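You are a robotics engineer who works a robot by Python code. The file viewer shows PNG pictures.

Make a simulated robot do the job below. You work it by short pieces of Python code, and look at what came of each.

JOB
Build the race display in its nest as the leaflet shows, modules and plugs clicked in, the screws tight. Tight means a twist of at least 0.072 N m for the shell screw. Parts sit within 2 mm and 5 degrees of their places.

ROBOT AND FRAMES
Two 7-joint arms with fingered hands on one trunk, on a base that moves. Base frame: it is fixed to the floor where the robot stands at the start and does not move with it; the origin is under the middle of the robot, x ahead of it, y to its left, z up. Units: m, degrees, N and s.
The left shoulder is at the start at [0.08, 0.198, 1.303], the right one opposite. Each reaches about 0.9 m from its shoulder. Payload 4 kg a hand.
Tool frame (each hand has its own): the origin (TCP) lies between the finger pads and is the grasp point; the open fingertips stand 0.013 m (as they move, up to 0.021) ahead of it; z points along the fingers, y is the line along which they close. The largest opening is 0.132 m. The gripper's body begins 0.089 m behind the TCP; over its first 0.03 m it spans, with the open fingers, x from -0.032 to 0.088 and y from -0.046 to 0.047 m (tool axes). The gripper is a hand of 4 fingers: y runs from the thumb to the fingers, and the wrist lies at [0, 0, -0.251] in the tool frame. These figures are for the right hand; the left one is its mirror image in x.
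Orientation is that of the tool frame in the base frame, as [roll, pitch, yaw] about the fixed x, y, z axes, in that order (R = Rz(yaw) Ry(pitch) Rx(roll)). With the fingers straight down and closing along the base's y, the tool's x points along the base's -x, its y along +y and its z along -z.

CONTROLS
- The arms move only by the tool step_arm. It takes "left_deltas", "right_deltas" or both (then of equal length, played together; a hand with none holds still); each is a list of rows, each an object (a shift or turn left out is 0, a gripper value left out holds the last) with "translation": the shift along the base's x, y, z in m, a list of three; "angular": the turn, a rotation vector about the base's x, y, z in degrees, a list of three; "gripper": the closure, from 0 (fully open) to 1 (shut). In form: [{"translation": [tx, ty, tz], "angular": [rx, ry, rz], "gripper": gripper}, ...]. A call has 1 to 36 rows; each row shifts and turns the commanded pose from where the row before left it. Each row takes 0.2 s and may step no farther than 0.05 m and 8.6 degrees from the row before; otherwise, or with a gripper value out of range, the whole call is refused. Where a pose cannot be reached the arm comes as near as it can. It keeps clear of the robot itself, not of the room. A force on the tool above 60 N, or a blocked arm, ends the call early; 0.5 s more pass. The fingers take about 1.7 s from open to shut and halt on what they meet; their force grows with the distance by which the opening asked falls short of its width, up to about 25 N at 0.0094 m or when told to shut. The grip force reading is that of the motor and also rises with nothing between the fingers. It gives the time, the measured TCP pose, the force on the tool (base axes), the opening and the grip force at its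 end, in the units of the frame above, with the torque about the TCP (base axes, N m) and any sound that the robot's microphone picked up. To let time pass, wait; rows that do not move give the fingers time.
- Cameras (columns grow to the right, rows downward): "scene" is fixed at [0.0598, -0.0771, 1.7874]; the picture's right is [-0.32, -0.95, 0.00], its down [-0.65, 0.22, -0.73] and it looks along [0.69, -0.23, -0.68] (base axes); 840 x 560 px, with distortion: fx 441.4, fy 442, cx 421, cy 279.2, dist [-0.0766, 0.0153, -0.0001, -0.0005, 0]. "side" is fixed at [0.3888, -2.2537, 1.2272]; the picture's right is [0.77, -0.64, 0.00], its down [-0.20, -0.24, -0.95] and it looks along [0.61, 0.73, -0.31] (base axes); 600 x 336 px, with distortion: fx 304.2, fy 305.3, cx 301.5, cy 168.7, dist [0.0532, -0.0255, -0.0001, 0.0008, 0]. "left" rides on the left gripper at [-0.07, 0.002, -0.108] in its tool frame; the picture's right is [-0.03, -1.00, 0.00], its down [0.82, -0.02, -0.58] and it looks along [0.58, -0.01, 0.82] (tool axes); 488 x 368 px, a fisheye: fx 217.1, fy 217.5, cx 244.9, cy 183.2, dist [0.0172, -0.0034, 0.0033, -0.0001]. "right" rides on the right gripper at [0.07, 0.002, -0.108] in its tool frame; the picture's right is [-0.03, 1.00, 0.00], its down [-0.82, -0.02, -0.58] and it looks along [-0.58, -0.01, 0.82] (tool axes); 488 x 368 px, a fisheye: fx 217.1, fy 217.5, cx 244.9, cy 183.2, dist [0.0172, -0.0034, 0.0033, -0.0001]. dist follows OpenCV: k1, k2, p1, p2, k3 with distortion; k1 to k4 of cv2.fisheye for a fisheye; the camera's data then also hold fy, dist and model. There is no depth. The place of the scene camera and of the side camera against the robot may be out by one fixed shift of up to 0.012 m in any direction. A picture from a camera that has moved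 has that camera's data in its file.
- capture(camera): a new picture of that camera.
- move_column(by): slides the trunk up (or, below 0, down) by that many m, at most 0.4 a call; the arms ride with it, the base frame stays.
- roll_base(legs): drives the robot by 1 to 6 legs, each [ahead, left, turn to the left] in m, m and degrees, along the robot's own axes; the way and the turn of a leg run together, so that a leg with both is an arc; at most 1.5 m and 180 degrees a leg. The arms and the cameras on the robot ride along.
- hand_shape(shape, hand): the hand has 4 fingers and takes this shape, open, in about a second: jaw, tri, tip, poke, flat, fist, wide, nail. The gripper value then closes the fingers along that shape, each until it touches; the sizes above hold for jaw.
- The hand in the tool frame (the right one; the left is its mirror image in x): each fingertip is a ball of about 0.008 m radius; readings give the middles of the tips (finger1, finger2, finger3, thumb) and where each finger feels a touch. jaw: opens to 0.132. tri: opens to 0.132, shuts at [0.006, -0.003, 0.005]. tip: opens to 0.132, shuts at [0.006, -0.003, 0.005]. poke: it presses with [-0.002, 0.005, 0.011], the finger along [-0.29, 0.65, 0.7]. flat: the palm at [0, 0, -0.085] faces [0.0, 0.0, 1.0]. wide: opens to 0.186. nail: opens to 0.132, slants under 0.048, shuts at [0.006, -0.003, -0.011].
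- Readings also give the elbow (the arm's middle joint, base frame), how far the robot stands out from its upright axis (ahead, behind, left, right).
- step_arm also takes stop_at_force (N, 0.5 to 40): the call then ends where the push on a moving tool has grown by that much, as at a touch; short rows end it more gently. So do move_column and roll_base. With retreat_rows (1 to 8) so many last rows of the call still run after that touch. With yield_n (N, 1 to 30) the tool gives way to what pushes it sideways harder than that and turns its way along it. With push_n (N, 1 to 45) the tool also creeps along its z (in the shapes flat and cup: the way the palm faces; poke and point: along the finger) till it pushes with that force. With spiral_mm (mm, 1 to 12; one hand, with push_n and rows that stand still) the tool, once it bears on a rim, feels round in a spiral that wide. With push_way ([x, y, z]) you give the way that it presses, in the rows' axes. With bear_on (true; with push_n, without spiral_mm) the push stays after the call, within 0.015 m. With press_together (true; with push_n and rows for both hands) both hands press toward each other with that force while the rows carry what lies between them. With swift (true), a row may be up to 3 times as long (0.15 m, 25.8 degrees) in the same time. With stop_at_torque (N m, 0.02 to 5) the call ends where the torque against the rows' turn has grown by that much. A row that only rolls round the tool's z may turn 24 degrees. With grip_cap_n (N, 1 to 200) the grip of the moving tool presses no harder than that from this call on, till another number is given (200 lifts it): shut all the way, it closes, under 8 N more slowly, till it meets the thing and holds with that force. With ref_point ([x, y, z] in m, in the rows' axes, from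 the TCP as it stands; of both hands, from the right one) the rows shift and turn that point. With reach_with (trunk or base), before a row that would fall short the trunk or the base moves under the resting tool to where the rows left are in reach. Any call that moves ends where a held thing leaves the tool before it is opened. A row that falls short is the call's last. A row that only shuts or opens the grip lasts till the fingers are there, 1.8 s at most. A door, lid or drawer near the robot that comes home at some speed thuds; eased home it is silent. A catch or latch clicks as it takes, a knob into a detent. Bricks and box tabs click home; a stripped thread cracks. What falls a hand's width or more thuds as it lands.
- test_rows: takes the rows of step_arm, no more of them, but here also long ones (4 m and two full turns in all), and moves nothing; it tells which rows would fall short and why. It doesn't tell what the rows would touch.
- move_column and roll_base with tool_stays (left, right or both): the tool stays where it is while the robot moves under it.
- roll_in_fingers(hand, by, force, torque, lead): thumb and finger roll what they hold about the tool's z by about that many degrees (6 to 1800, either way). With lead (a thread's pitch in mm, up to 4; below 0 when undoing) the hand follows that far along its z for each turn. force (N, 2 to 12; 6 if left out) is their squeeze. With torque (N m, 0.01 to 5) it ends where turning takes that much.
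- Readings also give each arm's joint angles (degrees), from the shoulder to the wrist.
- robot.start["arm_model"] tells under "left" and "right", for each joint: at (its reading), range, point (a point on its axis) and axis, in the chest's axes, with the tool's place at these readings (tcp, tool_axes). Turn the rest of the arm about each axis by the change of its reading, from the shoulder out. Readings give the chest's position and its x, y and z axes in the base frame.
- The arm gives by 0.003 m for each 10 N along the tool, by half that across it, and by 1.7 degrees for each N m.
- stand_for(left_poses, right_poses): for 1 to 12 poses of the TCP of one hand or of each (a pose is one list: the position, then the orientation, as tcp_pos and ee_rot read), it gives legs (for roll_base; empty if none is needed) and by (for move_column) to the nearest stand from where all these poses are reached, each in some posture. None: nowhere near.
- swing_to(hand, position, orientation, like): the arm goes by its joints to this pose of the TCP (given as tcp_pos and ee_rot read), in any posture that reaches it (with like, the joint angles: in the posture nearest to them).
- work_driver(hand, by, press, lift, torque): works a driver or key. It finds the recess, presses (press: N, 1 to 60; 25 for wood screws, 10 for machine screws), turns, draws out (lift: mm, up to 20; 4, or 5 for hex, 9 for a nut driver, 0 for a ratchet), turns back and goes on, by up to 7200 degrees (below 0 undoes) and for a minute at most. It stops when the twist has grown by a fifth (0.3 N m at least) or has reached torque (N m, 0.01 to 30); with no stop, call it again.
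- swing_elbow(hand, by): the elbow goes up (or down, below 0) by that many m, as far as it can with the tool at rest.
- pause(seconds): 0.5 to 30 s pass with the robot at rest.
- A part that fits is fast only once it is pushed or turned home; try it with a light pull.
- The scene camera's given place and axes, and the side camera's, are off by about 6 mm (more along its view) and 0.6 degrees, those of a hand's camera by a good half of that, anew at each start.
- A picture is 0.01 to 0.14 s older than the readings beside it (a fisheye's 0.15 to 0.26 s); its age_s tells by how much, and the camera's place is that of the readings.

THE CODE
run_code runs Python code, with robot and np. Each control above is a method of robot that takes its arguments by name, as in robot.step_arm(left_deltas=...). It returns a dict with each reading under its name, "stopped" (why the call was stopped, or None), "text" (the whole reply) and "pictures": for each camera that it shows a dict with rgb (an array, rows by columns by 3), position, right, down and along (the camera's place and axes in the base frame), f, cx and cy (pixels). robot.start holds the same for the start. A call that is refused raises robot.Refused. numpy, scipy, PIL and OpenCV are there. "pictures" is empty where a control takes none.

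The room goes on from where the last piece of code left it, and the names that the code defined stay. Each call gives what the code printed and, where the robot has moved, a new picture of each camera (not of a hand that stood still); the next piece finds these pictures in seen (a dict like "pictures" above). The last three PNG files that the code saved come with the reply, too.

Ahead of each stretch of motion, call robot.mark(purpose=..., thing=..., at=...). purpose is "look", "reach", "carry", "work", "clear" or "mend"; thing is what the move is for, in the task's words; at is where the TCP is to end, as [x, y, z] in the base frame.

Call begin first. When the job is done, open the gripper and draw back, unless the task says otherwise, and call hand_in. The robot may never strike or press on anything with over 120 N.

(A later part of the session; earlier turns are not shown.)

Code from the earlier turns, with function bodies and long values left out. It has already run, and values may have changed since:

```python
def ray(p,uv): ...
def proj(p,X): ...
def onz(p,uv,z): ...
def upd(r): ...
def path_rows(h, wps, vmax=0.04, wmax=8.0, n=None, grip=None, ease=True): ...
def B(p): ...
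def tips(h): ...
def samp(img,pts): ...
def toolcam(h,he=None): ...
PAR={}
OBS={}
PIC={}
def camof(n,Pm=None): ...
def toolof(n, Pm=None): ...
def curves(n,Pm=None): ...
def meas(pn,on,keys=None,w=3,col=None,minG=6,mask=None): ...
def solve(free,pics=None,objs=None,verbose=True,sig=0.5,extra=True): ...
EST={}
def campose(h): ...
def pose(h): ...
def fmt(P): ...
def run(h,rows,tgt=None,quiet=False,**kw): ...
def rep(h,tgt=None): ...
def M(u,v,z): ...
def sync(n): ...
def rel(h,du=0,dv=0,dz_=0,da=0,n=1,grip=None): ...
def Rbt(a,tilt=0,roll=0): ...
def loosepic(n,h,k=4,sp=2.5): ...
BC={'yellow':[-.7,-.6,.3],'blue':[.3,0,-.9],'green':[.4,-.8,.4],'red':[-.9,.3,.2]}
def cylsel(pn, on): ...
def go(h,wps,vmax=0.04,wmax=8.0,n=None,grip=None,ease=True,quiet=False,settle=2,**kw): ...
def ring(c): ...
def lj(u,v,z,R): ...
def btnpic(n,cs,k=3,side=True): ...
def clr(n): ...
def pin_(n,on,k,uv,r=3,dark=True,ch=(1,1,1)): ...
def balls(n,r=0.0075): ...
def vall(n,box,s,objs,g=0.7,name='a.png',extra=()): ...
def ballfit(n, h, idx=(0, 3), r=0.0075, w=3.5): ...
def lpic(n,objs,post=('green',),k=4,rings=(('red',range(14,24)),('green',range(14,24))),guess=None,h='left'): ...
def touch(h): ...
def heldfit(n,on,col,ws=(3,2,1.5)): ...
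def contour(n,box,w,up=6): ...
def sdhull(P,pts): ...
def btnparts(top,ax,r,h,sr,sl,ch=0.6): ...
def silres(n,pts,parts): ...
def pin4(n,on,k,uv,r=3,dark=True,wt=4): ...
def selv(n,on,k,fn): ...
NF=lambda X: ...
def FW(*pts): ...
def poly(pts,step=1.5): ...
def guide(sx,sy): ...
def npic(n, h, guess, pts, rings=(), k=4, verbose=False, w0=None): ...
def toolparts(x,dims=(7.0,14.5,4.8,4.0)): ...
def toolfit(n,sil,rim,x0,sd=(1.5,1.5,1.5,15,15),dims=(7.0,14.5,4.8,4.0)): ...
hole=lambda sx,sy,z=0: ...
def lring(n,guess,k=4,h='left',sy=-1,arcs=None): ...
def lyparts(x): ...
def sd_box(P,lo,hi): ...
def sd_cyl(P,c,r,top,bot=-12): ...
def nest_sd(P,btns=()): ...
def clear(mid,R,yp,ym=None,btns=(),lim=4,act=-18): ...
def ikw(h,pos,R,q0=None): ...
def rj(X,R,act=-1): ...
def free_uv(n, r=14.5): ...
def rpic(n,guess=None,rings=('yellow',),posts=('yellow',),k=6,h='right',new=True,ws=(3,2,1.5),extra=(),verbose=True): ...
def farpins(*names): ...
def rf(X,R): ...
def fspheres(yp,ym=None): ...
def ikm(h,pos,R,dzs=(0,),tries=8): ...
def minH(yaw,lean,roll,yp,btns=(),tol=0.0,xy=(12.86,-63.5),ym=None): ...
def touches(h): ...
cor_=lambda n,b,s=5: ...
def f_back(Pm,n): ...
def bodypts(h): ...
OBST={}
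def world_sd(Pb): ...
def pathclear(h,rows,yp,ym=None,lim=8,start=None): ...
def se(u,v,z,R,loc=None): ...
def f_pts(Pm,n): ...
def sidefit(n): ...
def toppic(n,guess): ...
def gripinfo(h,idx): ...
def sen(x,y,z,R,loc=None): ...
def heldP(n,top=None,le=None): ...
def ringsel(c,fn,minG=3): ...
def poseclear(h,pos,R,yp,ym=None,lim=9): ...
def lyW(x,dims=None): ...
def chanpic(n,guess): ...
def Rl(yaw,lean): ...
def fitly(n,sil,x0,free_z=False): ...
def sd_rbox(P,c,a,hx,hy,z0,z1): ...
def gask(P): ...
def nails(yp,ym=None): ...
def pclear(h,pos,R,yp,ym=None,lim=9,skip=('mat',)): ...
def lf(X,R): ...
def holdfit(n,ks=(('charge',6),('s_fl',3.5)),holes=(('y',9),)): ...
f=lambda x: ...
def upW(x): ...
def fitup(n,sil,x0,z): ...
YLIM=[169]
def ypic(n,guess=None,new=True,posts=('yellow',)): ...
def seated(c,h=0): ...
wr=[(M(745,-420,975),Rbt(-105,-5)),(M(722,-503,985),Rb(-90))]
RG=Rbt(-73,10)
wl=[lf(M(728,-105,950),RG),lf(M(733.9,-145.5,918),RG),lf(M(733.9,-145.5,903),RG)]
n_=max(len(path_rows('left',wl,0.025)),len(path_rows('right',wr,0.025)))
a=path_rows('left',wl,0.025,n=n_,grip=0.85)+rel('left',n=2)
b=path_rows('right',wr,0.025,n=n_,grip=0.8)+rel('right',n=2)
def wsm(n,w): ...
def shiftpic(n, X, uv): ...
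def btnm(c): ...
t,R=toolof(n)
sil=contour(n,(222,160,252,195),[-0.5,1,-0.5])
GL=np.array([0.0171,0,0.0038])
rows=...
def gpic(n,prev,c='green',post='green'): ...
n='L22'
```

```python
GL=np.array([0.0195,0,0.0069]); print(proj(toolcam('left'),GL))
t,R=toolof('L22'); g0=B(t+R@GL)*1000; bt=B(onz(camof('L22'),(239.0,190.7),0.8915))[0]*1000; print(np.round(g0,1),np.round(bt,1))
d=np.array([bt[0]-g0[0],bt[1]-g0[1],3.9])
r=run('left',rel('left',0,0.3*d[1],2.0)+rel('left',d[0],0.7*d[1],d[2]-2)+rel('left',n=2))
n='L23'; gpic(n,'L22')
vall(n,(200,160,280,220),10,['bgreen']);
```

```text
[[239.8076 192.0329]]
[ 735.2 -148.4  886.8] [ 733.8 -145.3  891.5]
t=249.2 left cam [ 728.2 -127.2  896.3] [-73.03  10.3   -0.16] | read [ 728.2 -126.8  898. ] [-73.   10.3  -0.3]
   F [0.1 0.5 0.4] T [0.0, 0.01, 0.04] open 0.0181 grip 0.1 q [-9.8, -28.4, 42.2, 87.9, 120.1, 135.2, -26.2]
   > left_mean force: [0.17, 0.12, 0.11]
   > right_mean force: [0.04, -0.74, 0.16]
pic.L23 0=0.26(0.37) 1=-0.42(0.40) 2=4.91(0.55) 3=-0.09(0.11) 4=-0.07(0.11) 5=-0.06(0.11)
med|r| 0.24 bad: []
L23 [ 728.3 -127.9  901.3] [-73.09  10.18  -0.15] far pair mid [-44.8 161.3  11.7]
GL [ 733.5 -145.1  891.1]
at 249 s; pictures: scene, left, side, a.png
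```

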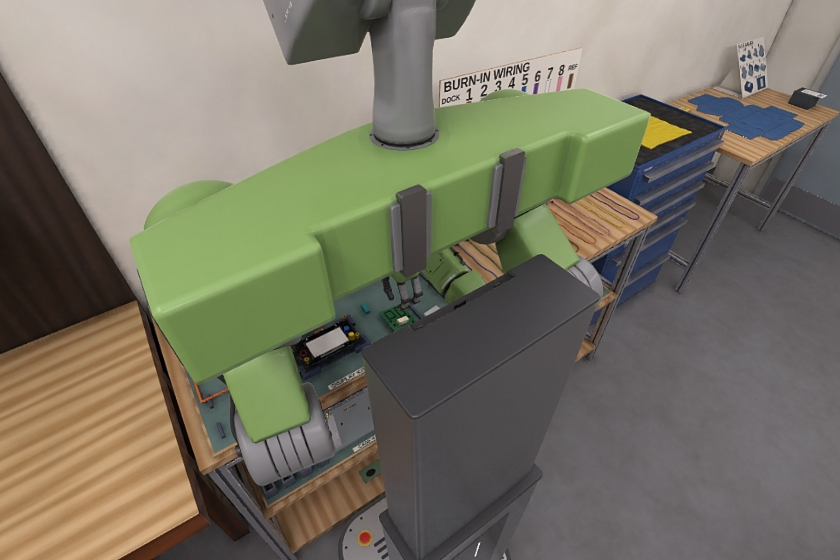

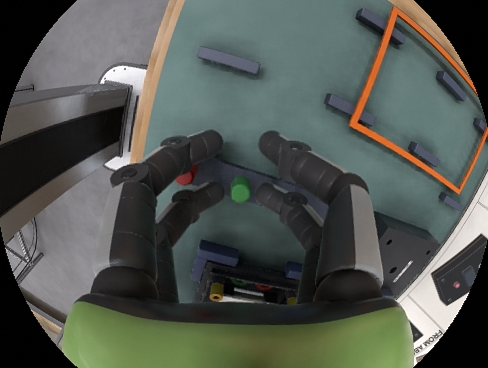

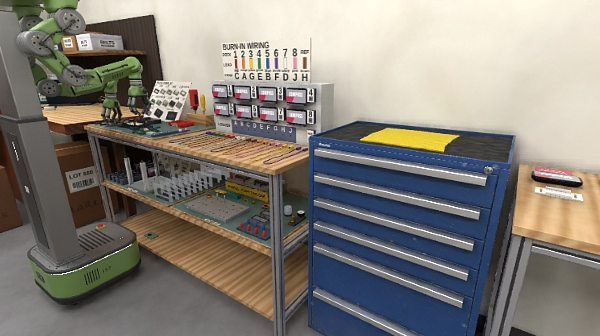

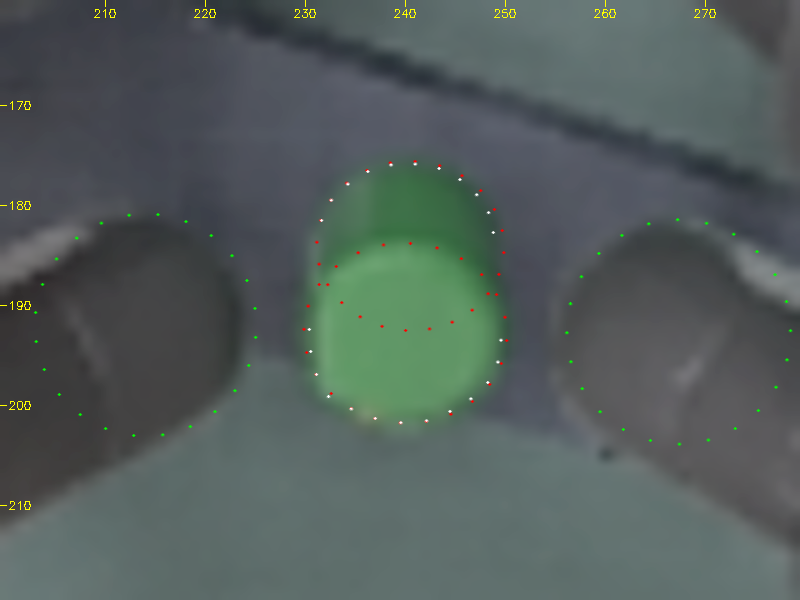

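```python
r=run('left',rel('left',0,0,-0.4)+rel('left',n=3,grip=1.0),grip_cap_n=3.0)
gripinfo('left',[0,1,2,3]); print(tips('left'))
n='L24'; gpic(n,'L23',c=None)
vall(n,(200,160,280,220),10,['bgreen']);
```

```text
t=250.7 left cam [ 728.2 -127.2  896.2] [-73.03  10.34  -0.18] | read [ 728.2 -126.8  897.9] [-73.   10.3  -0.2]
   F [-0.2 -0.   0.6] T [0.0, 0.03, -0.03] open 0.0008 grip 2.9 q [-9.8, -28.4, 42.3, 87.9, 120.0, 135.2, -26.2]
   > left_mean force: [-0.08, -0.23, -0.18]
   > left_touch: [-, [0.0196, 0.0067, 0.0047], [0.0186, -0.0074, 0.0052], -]
   > right_mean force: [-0.18, -0.01, -0.19]
  tip [17.9 12.1  5.2] touch [19.6  6.7  4.7] vec in bench [ 5.7 -0.1  0.2]
  tip [ 17.8 -13.1   5. ] touch [18.6 -7.4  5.2] vec in bench [-5.2 -2.4 -0.3]
[[-0.0188  0.0078  0.0044]
 [ 0.0179  0.0121  0.0052]
 [ 0.0178 -0.0131  0.005 ]
 [-0.0175 -0.0052  0.0054]]
pic.L24 0=0.69(0.69) 1=-2.62(1.03) 2=3.23(0.86) 3=-0.09(0.12) 4=-0.04(0.11) 5=-0.02(0.12)
med|r| 0.23 bad: []
L24 [ 728.1 -130.1  899.5] [-73.05  10.24  -0.19] far pair mid [-45.  159.2   9.8]
GL [ 733.4 -147.3  889.2]
at 251 s; pictures: scene, left, side, a.png
```

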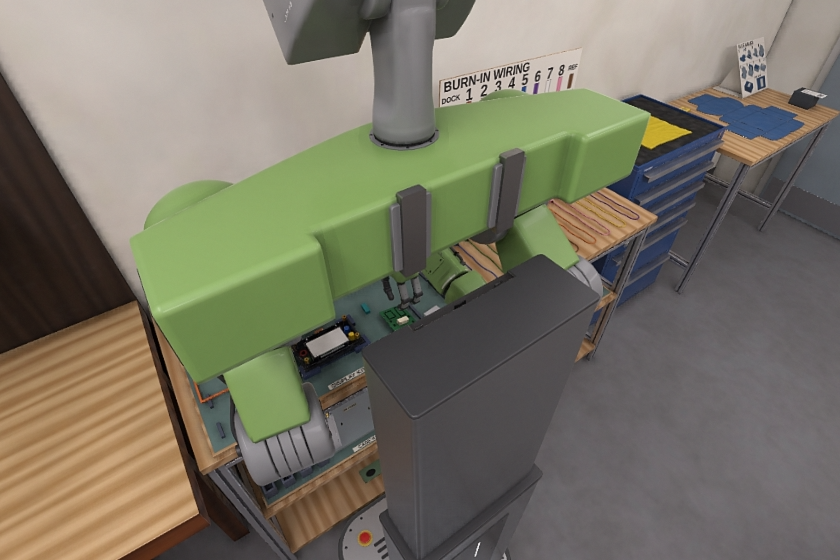

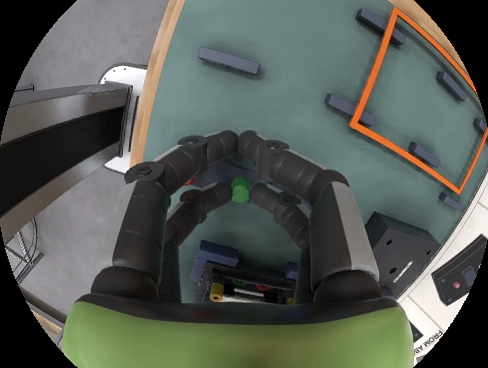

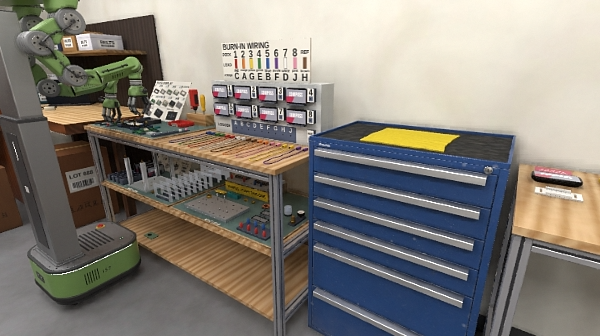

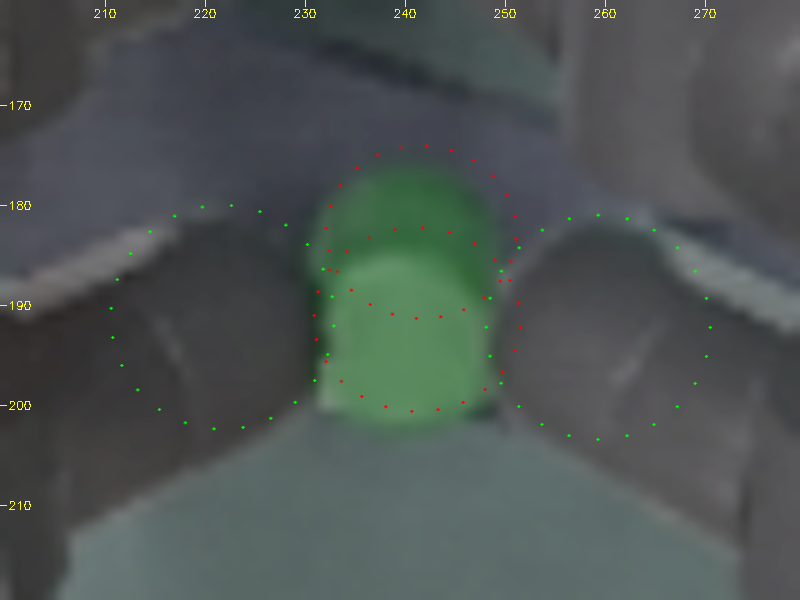

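```python
off=toolof('L23')[0]-PIC['L23']['tcp']
d=(PIC['L24']['tcp']+off-toolof('L24')[0])*1000
for i in range(3): PAR[f'pic.L24.{i}']+=d[i]
for i in range(3,6): PAR[f'pic.L24.{i}']=PAR[f'pic.L23.{i}']
sync('L24'); t,R=toolof('L24'); tw=onz(camof('L24'),(240,192.9),0.8915)[0]; print(np.round(B(tw)*1000,1),fmt((t,R)))
topl=R.T@(tw-t); leb=R.T@(tw-[0,0,0.0201]-t); print(np.round(topl*1000,1),np.round(leb*1000,1))
RGP=Rbt(-72,10); s0=B(t+R@leb)*1000
wps=[se(s0[0],s0[1],s0[2]+12,RG),se(s0[0]+4,s0[1]-8,903,RG),se(757,-215,914,RGP),sen(-12.86,63.5,30,RGP),sen(-12.86,63.5,19,RGP)]
rows=rel('left',0,0,3)+rel('left',0,0,5); 
t0=pose('left'); EST['left']=(t0[0]+[0,0,0.008],t0[1]); rows+=path_rows('left',wps,vmax=0.018,wmax=8); EST['left']=t0
OBST['yellow']=lambda P:sd_cyl(P,ring('yellow')[:2],7,897,880); gsv=OBST.pop('green')
print(len(rows),pathclear('left',rows,12.7,12.7,lim=14))
robot.mark(purpose='carry',thing='green button',at=sen(-12.86,63.5,-4,RGP)[0].tolist())
r=run('left',rows+rel('left',n=2),wps[-1])
gripinfo('left',[0,1,2,3])
n='L25'; clr(n); loosepic(n,'left',4,2.0)
d=off*1000
for i in range(3): PAR[f'pic.{n}.{i}']=d[i]
vall(n,(140,110,350,310),5,['front','ws'],extra=[heldP(n)]);
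```

```text
[ 733.8 -145.4  891.5] [ 728.4 -127.9  901.2] [-73.09  10.22  -0.17]
[19.8 -0.1  6.3] [23.3 -0.2 26.1]
11 {'holder': (9.6, 0, 0), 'red': (9.1, 0, 0), 'post': (4.1, 10, 0)}
t=253.4 left cam [ 756.8 -224.6  928.2] [-72.    10.12   0.26] | read [ 755.8 -222.4  928.1] [-72.   10.2   0.3] | aim [ 758.4 -224.6  930.3] [-72.  10.  -0.]
   F [-0.2 -1.1  1.2] T [0.01, 0.01, -0.03] open 0.0007 grip 3.1 q [-24.4, -19.0, 45.4, 79.3, 112.4, 146.9, -19.8]
   > left_mean force: [0.44, -0.22, -0.08]
   > left_touch: [-, [0.0188, 0.0056, 0.0065], [0.0186, -0.0065, 0.0043], -]
   > right_mean force: [-0.04, -0.02, 0.24]
  tip [17.6 12.7  5.9] touch [18.8  5.6  6.5] vec in bench [ 7.1  1.2 -0.8]
  tip [ 17.8 -13.1   5. ] touch [18.6 -6.5  4.3] vec in bench [-6.  -2.9  0.5]
at 253 s; pictures: scene, left, side, a.png
```

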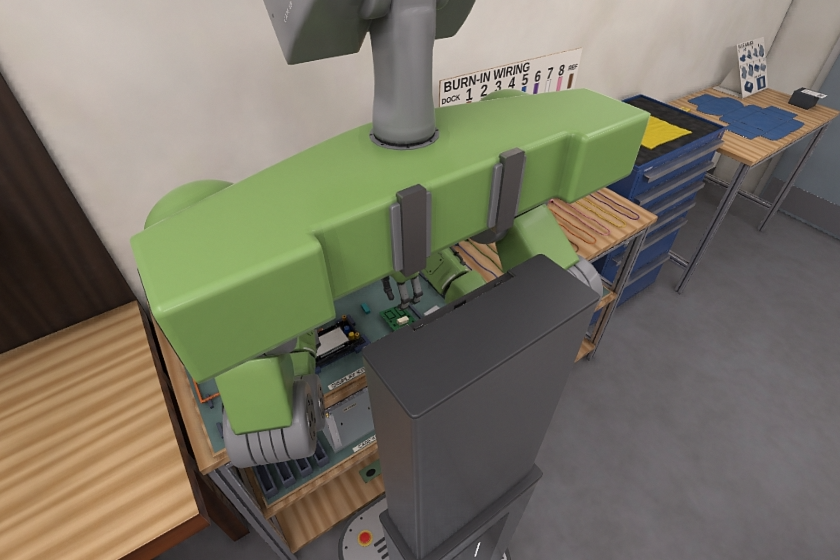

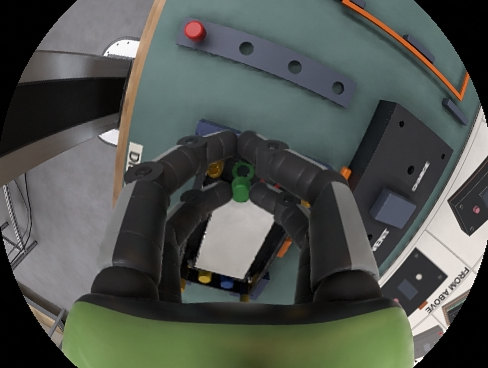

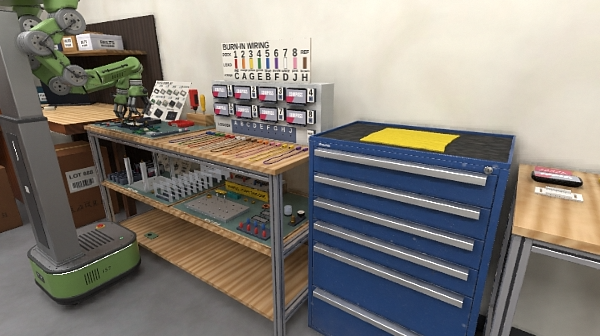

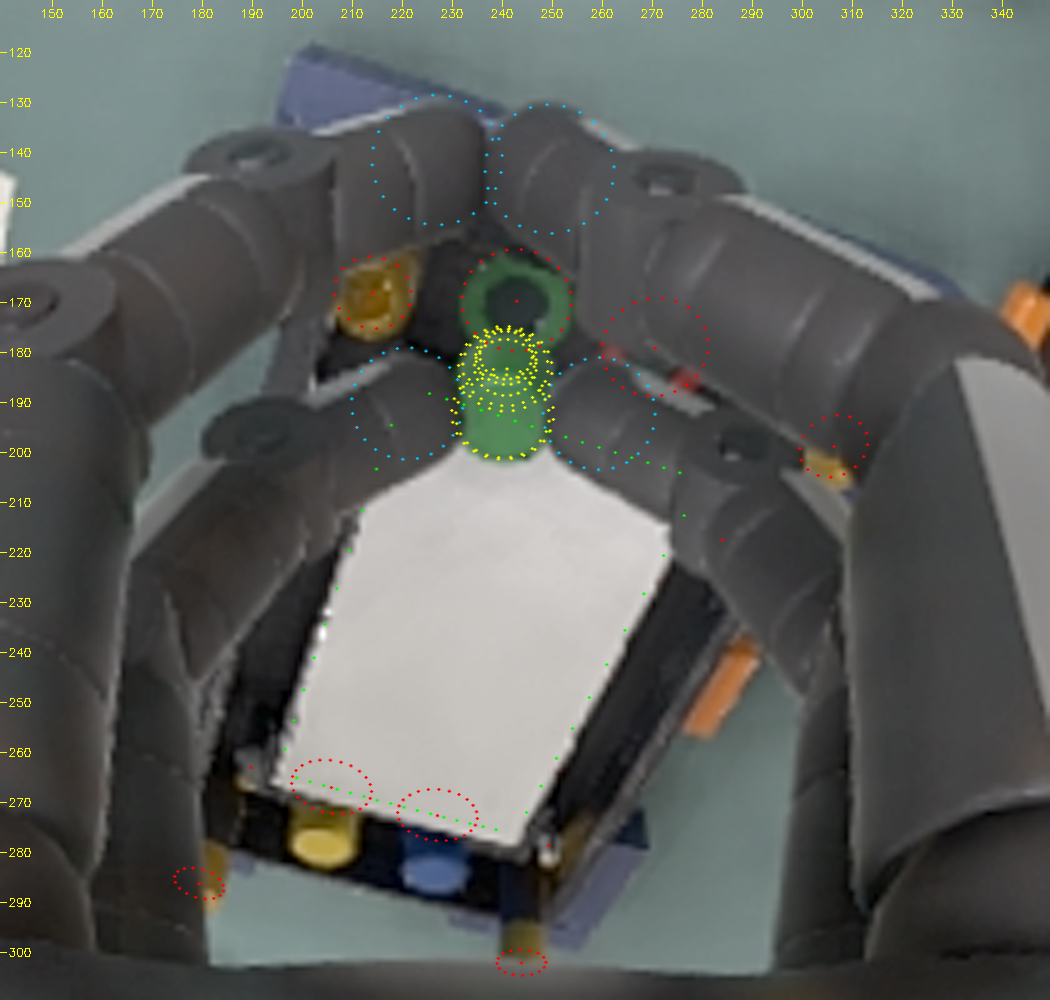

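```python
def gpic2(n,c,guess=None,new=True,post=None,pins=('n_blue',)):
    rpic(n,guess=guess,h='left',rings=(),posts=(post or c,),new=new,extra=[wsm,farpins(*pins),ringsel(c,lambda x,y:y<YLIM[0])],ws=(4,3,2,1.5))
    t,R=toolof(n); print('stem end',NF(t+R@leb),'ball',NF(t+R@GL))
YLIM[0]=175
gpic2('L25','green',new=False)
vall('L25',(180,140,320,300),6,['front','ws'],extra=[heldP('L25')]);
vall('L25',(160,10,380,130),4,['hold','bred'],name='b.png');
```

```text
pic.L25 0=0.51(0.42) 1=-0.58(0.48) 2=1.04(0.68) 3=-0.01(0.11) 4=-0.01(0.12) 5=0.02(0.11)
med|r| 0.25 bad: [(('L25', 'ws', '-x'), -0.6)]
L25 [ 757.2 -225.3  929.2] [-71.97  10.11   0.27] far pair mid [-14.7  64.3  39.6]
stem end [-14.   62.9  17.9] ball [-14.4  63.2  37.5]
at 253 s; pictures: a.png, b.png
```

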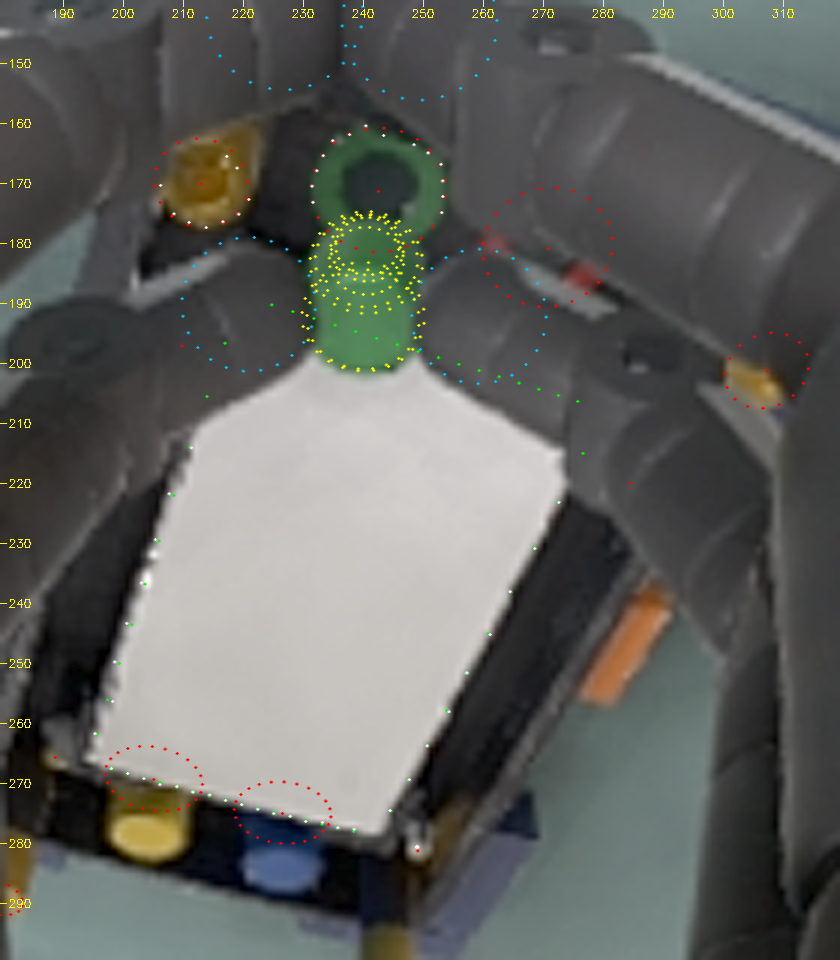

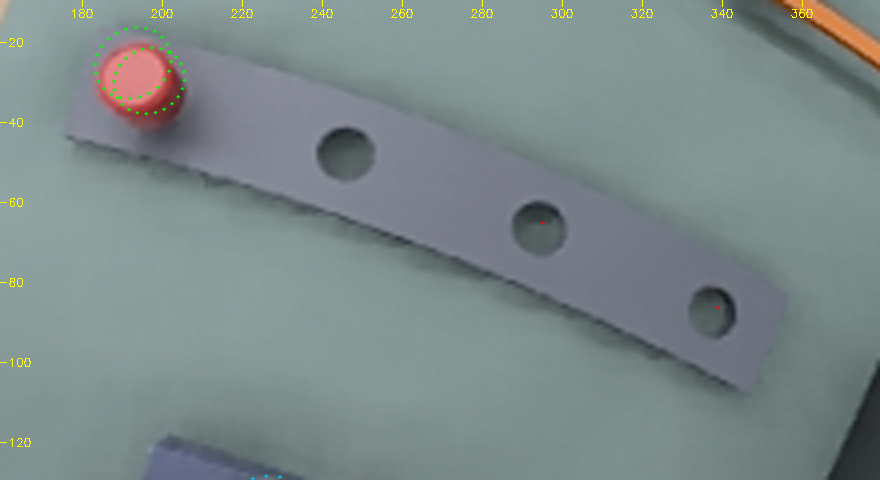

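```python
q=camof('L25')
for uv in [(246,47.7),(294.3,66.3),(337.6,87.3)]: print('hole',np.round(B(onz(q,uv,0.877))*1000,1))
sil=contour('L25',(178,14,212,48),[1,-0.5,-0.5]); rt=fitup('L25',sil,[693,-146],891.5)
print('red top',np.round(B(onz(q,(193,28.6),0.8915))*1000,1))
n='L21'
for k in [k for k in OBS if k[0]==n]: del OBS[k]
rpic(n,new=False,h='left',rings=(),posts=('green','red'),extra=[wsm,ringsel('green',lambda x,y:y>270),ringsel('red',lambda x,y:y>275)],ws=(2.5,2,1.5))
print('green top',np.round(B(onz(camof(n),(237,181.2),0.8915))*1000,1))
vall(n,(170,140,320,310),6,['front','ws','hold','bgreen']);
```

```text
hole [[ 733.7 -147.2  877. ]]
hole [[ 773.2 -147.4  877. ]]
hole [[ 812.7 -147.8  877. ]]
top [ 693.4 -146.5] 891.5 rms 0.49 mean -0.5
red top [[ 694.1 -146.7  891.5]]
pic.L21 0=2.40(0.67) 1=-1.86(0.85) 2=1.74(0.77) 3=-0.00(0.12) 4=-0.05(0.11) 5=-0.01(0.11)
med|r| 0.17 bad: []
L21 [ 731.3 -132.2  911.7] [-72.91   9.8    0.15] far pair mid [-41.7 157.   22.2]
green top [[ 733.5 -146.9  891.5]]
at 253 s; pictures: a.png
```

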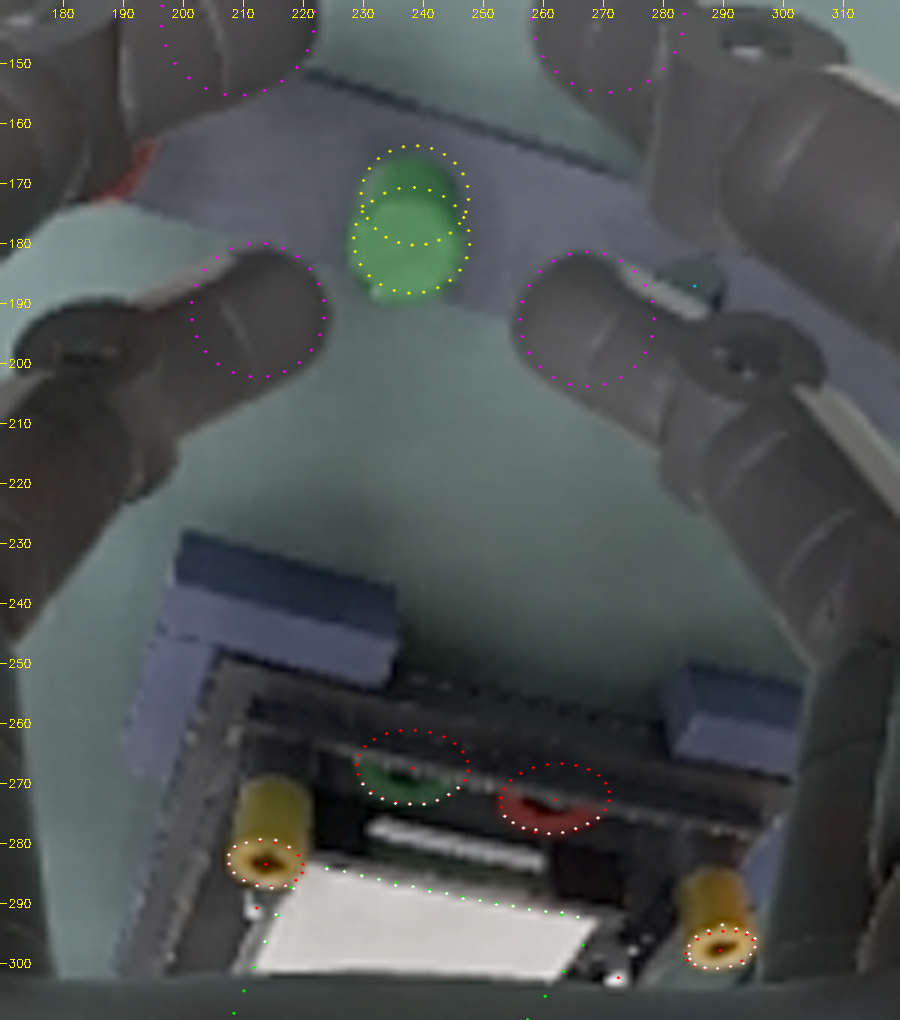

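```python
PAR['bgreen.u'],PAR['bgreen.v']=733.6,-147.1; PAR['bred.u'],PAR['bred.v'],PAR['bred.z']=693.7,-146.6,891.5
PAR['hold.u'],PAR['hold.v']=-0.6,-1.3
for n in ('L22','L23'):
    solve(['pic.'+n],[n],None,True,extra=False); t,R=toolof(n); print(n,fmt((t,R)))
t,R=toolof('L22'); q=camof('L22'); pb=onz(q,(239.8,192.0),0.8872)[0]; GL=R.T@(pb-t); print('GL',np.round(GL*1000,1))
t,R=toolof('L23'); tw=onz(camof('L23'),(240,192.9),0.8915)[0]; topl=R.T@(tw-t); leb=R.T@(tw-[0,0,0.0195]-t); print(np.round(topl*1000,1),np.round(leb*1000,1))
sync('L25'); t,R=toolof('L25'); print('stem end',NF(t+R@leb),'ball',NF(t+R@GL))
```

```text
pic.L22 0=1.40(0.35) 1=-1.26(0.38) 2=3.20(0.51) 3=-0.04(0.11) 4=-0.05(0.11) 5=-0.01(0.10)
med|r| 0.19 bad: []
L22 [ 730.  -133.2  895.9] [-73.05  10.24  -0.23]
pic.L23 0=0.86(0.37) 1=-2.37(0.40) 2=3.71(0.54) 3=-0.07(0.11) 4=-0.05(0.11) 5=-0.03(0.11)
med|r| 0.24 bad: []
L23 [ 728.4 -129.9  900.1] [-73.06  10.21  -0.15]
GL [18.4 -0.   5.5]
[19.  -0.2  5.3] [22.5 -0.2 24.5]
stem end [-14.1  63.4  19.6] ball [-14.6  64.   39.1]
at 253 s; pictures: none, as the robot has not moved
```

```python
t,R=pose('left'); s0=NF(t+R@leb)
tg=sen(s0[0]+0.7,s0[1]-0.4,6.5,RGP)
r=go('left',[tg],vmax=0.005,wmax=3,stop_at_force=2.5)
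gripinfo('left',[0,1,2,3])
YLIM[0]=180
gpic2('L26','green',guess=pose('left')[0]+(toolof('L25')[0]-PIC['L25']['tcp'])*0.8)
vall('L26',(190,145,300,235),8,['front','ws'],extra=[heldP('L26')]);
```

```text
t=254.8 left cam [ 760.5 -222.9  912.6] [-71.98   9.93  -0.27] | read [ 759.1 -222.5  913.4] [-72.2   9.9  -0.3] | aim [ 758.  -225.7  916.1] [-72.  10.  -0.]
   F [-0.  -0.4 -0.7] T [-0.01, -0.03, 0.0] open 0.0007 grip 3.2 q [-23.9, -16.9, 41.6, 79.3, 115.8, 143.3, -17.2]
   > left_mean force: [-0.13, -0.04, -0.28]
   > left_touch: [-, [0.0184, 0.0059, 0.0059], [0.0178, -0.0066, 0.0051], -]
   > right_mean force: [-0.17, -0.32, 0.01]
  tip [17.6 12.7  5.9] touch [18.4  5.9  5.9] vec in bench [ 6.7  1.4 -0.2]
  tip [ 17.8 -13.1   5. ] touch [17.8 -6.6  5.1] vec in bench [-6.2 -2.  -0.1]
pic.L26 0=-0.14(0.40) 1=-2.68(0.42) 2=2.28(0.59) 3=-0.06(0.11) 4=-0.02(0.12) 5=-0.01(0.11)
med|r| 0.21 bad: []
L26 [ 759.6 -225.5  915. ] [-71.99   9.86  -0.29] far pair mid [-12.3  64.   25.4]
stem end [-11.9  63.1   5.4] ball [-12.2  63.8  24.9]
at 255 s; pictures: scene, left, side, a.png
```

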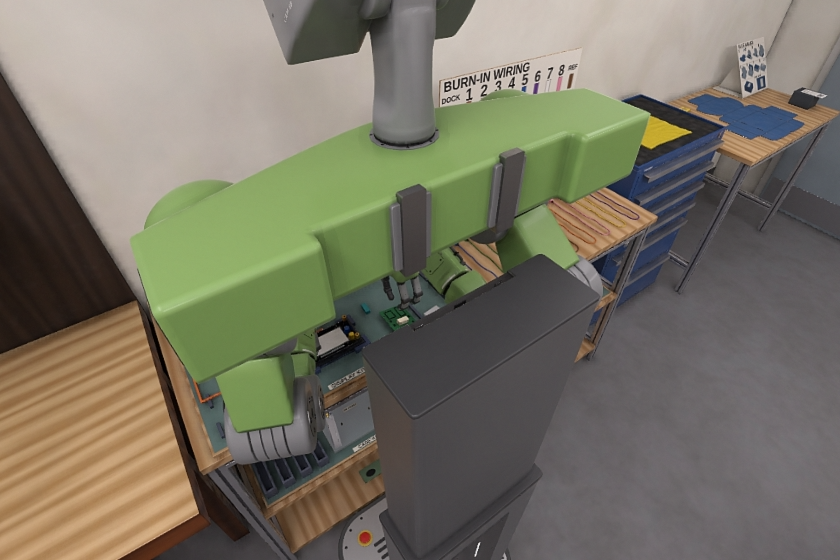

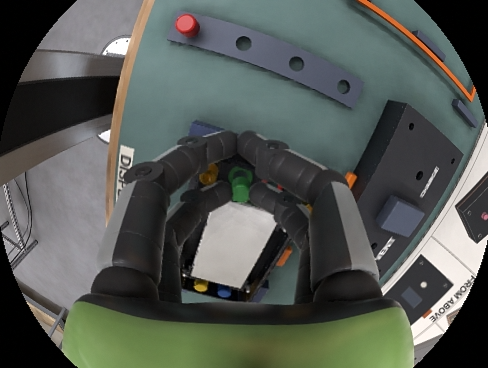

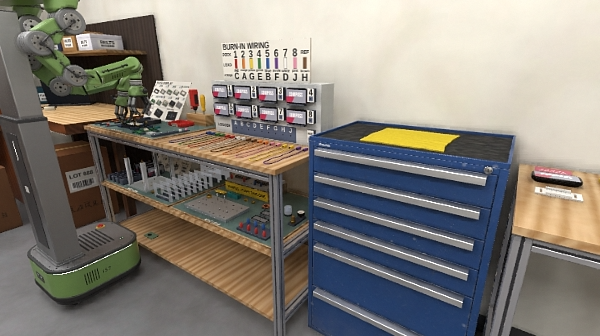

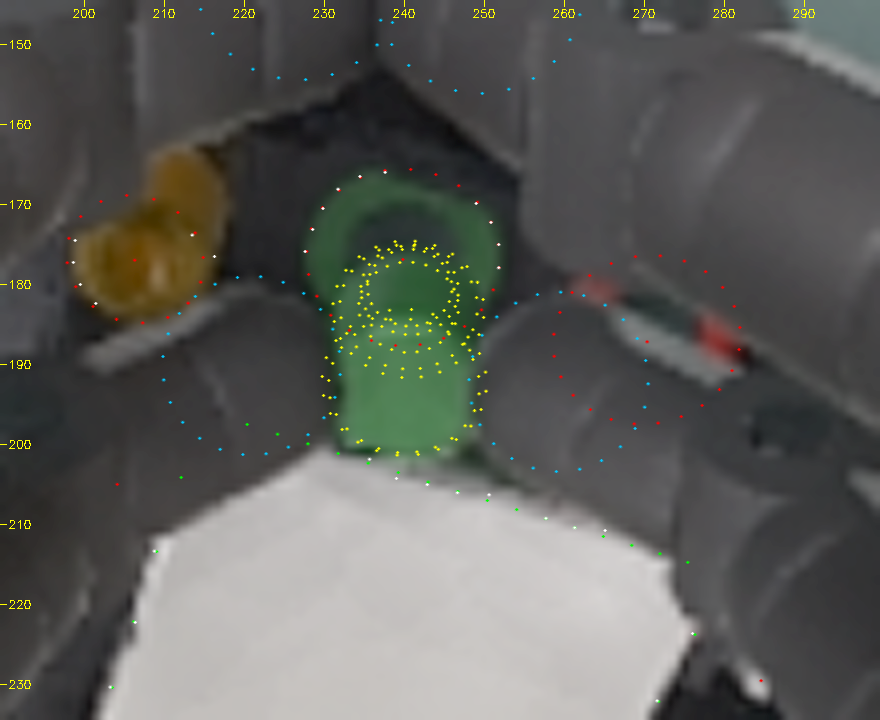

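```python
r=run('left',rel('left',-0.8,0.3,-2.5,n=1)+rel('left',0,0,-2,n=1)+rel('left',0,0,-4.5,n=4)+rel('left',n=2),stop_at_force=2.2)
gripinfo('left',[0,1,2,3])
YLIM[0]=184
gpic2('L27','green',guess=pose('left')[0]+(toolof('L26')[0]-PIC['L26']['tcp'])*0.9)
vall('L27',(190,145,300,235),8,['front','ws'],extra=[heldP('L27')]);
```

```text
t=256.6 left cam [ 756.8 -223.8  905.2] [-72.1    9.95  -0.21] | read [ 756.6 -223.4  905. ] [-72.2   9.9  -0.3]
   F [0.2 0.2 0. ] T [-0.02, 0.0, 0.0] open 0.0007 grip 2.8 q [-24.0, -16.6, 39.8, 79.8, 117.3, 141.4, -15.4]
   > left_mean force: [0.23, 0.37, -0.07]
   > left_touch: [-, [0.0191, 0.006, 0.0058], [0.0178, -0.008, 0.0054], -]
   > right_mean force: [0.03, 0.15, 0.06]
  tip [17.6 12.7  5.9] touch [19.1  6.   5.8] vec in bench [ 6.8  0.6 -0.2]
  tip [ 17.8 -13.1   5. ] touch [17.8 -8.   5.4] vec in bench [-4.9 -1.5 -0.4]
pic.L27 0=0.69(0.39) 1=-1.14(0.36) 2=1.55(0.58) 3=-0.04(0.11) 4=-0.03(0.12) 5=0.02(0.11)
med|r| 0.14 bad: [(('L27', 'front', 'p_green'), 0.7), (('L27', 'ws', '-x'), -0.6)]
L27 [ 757.2 -225.2  906.8] [-72.07   9.9   -0.21] far pair mid [-14.8  64.4  17.2]
stem end [-14.3  63.4  -2.8] ball [-14.6  64.1  16.7]
at 257 s; pictures: scene, left, side, a.png
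```

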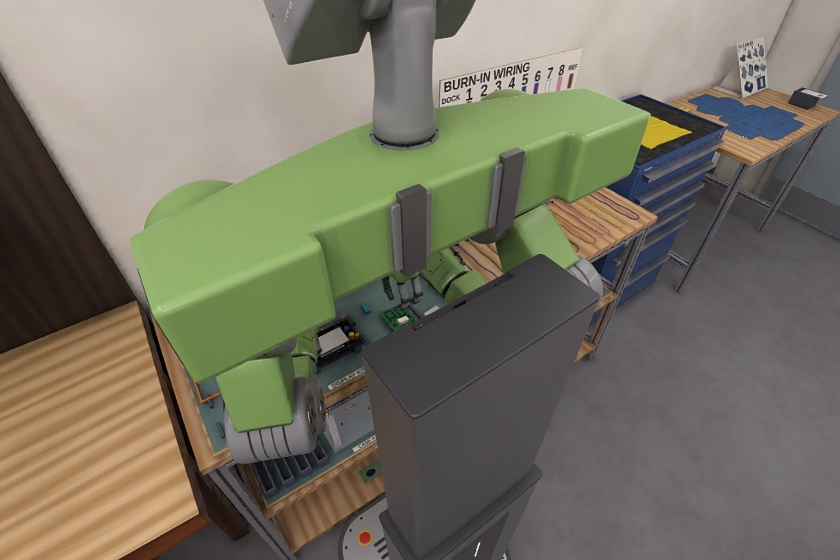

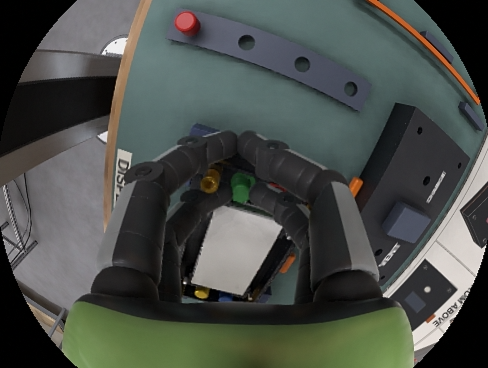

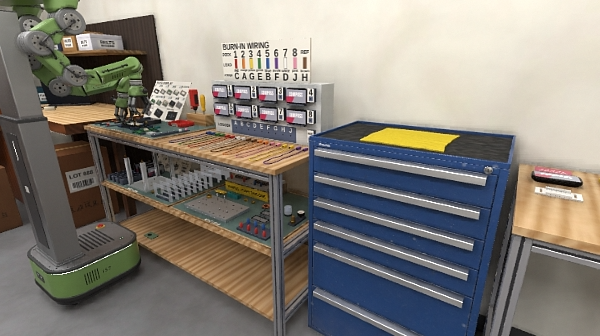

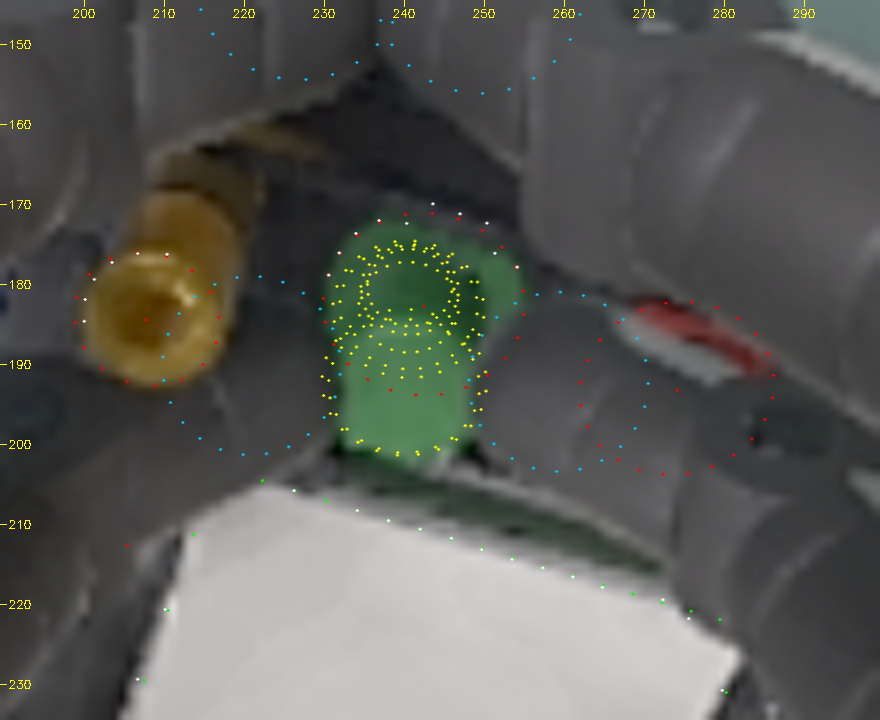

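```python
r=run('left',rel('left',1.0,0,0,n=1)+rel('left',n=1)+rel('left',0,0,-3.0,n=4)+rel('left',n=2),stop_at_force=2.2)
gripinfo('left',[0,1,2,3])
YLIM[0]=185
gpic2('L28','green',guess=pose('left')[0]+(toolof('L27')[0]-PIC['L27']['tcp'])*0.9)
vall('L28',(190,145,300,235),8,['front','ws'],extra=[heldP('L28')]);
```

```text
t=258.9 left cam [ 758.5 -222.7  901.2] [-72.22   9.99  -0.28] | read [ 759.8 -223.3  901.9] [-72.2   9.7  -0.4]
   F [-0.  -0.7  2.6] T [-0.05, -0.04, -0.05] open 0.0007 grip 3.0 q [-23.9, -15.8, 38.9, 79.5, 118.2, 140.4, -14.7]
   > left_touch: [-, [0.0211, 0.0101, 0.0044], [0.0167, -0.0099, 0.0059], -]
   > stopped in row 7 (left hand): the force on the tool changed by as much as was asked; the commanded pose now lies on the row's line, as far along as the tool got
  tip [17.6 12.7  5.9] touch [21.1 10.1  4.4] vec in bench [ 3.6 -2.7  0.9]
  tip [ 17.8 -13.1   5. ] touch [16.7 -9.9  5.9] vec in bench [-3.4  0.2 -0.7]
pic.L28 0=1.17(0.39) 1=-1.85(0.35) 2=2.33(0.59) 3=-0.06(0.11) 4=-0.05(0.12) 5=0.01(0.11)
med|r| 0.23 bad: [(('L28', 'ws', '-x'), -0.7)]
L28 [ 759.2 -225.   903.6] [-72.2    9.91  -0.27] far pair mid [-12.8  64.6  14. ]
stem end [-12.3  63.6  -6. ] ball [-12.7  64.3  13.5]
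at 259 s; pictures: scene, left, side, a.png
```

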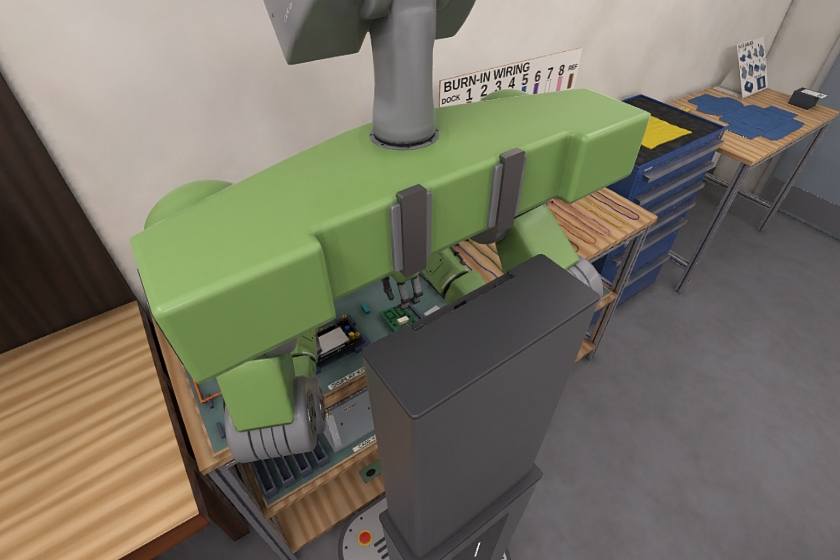

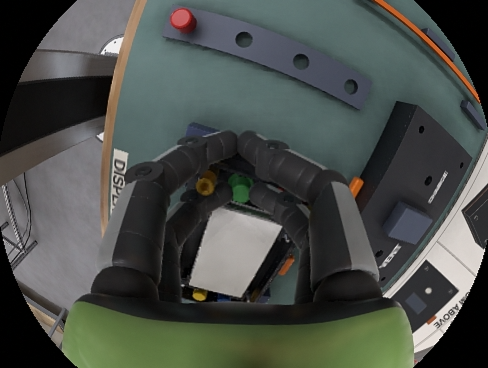

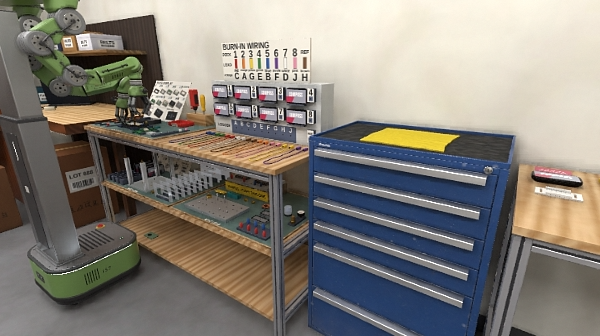

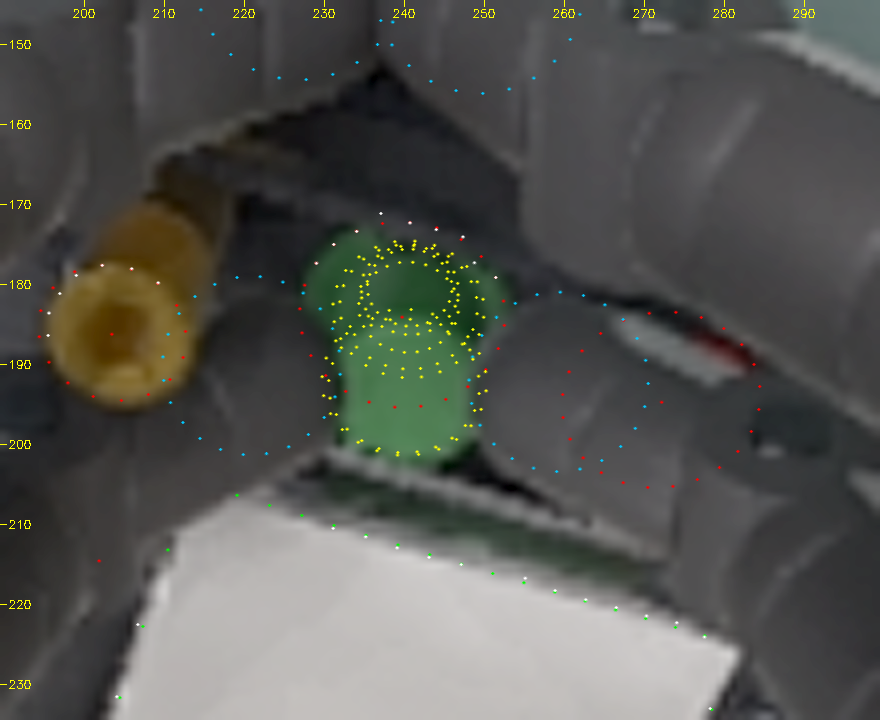

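```python
robot.mark(purpose='clear',thing='green button',at=(pose('left')[0]+[0,0,0.03]).tolist())
r=run('left',rel('left',0,0,1.0,grip=0.878)+rel('left',n=2,grip=0.878))
gripinfo('left',[0,1,2,3]); print(tips('left'))
gpic2('L29','green',guess=pose('left')[0]+(toolof('L28')[0]-PIC['L28']['tcp'])*0.9)
vall('L29',(190,145,300,235),8,['front'],extra=[seated('green')[::2]]);
```

```text
t=259.9 left cam [ 759.4 -223.2  902.9] [-72.16   9.91  -0.28] | read [ 758.7 -223.6  903.1] [-72.2   9.8  -0.4]
   F [-0.8  0.5  0.5] T [-0.05, 0.0, -0.04] open 0.0171 grip 0.1 q [-23.9, -15.9, 39.1, 79.4, 117.9, 140.7, -15.0]
   > left_mean force: [-0.05, -0.53, 0.09]
   > left_touch: [-, [0.0256, 0.0178, 0.0066], [0.0143, -0.0199, 0.0104], -]
   > right_mean force: [0.11, -0.22, -0.07]
  tip [18.5 14.7  5.5] touch [25.6 17.8  6.6] vec in bench [-0.9 -7.4 -2.3]
  tip [ 17.5 -13.9   4.5] touch [ 14.3 -19.9  10.4] vec in bench [ 4.4  5.8 -5.3]
[[-0.0181  0.0167  0.0043]
 [ 0.0185  0.0147  0.0055]
 [ 0.0175 -0.0139  0.0045]
 [-0.0185 -0.0161  0.0052]]
pic.L29 0=0.52(0.37) 1=-1.62(0.34) 2=1.43(0.56) 3=-0.04(0.11) 4=-0.03(0.12) 5=0.00(0.11)
med|r| 0.19 bad: []
L29 [ 759.5 -224.9  904.3] [-72.15   9.87  -0.27] far pair mid [-12.5  64.6  14.8]
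stem end [-12.1  63.6  -5.2] ball [-12.4  64.3  14.2]
at 260 s; pictures: scene, left, side, a.png
```

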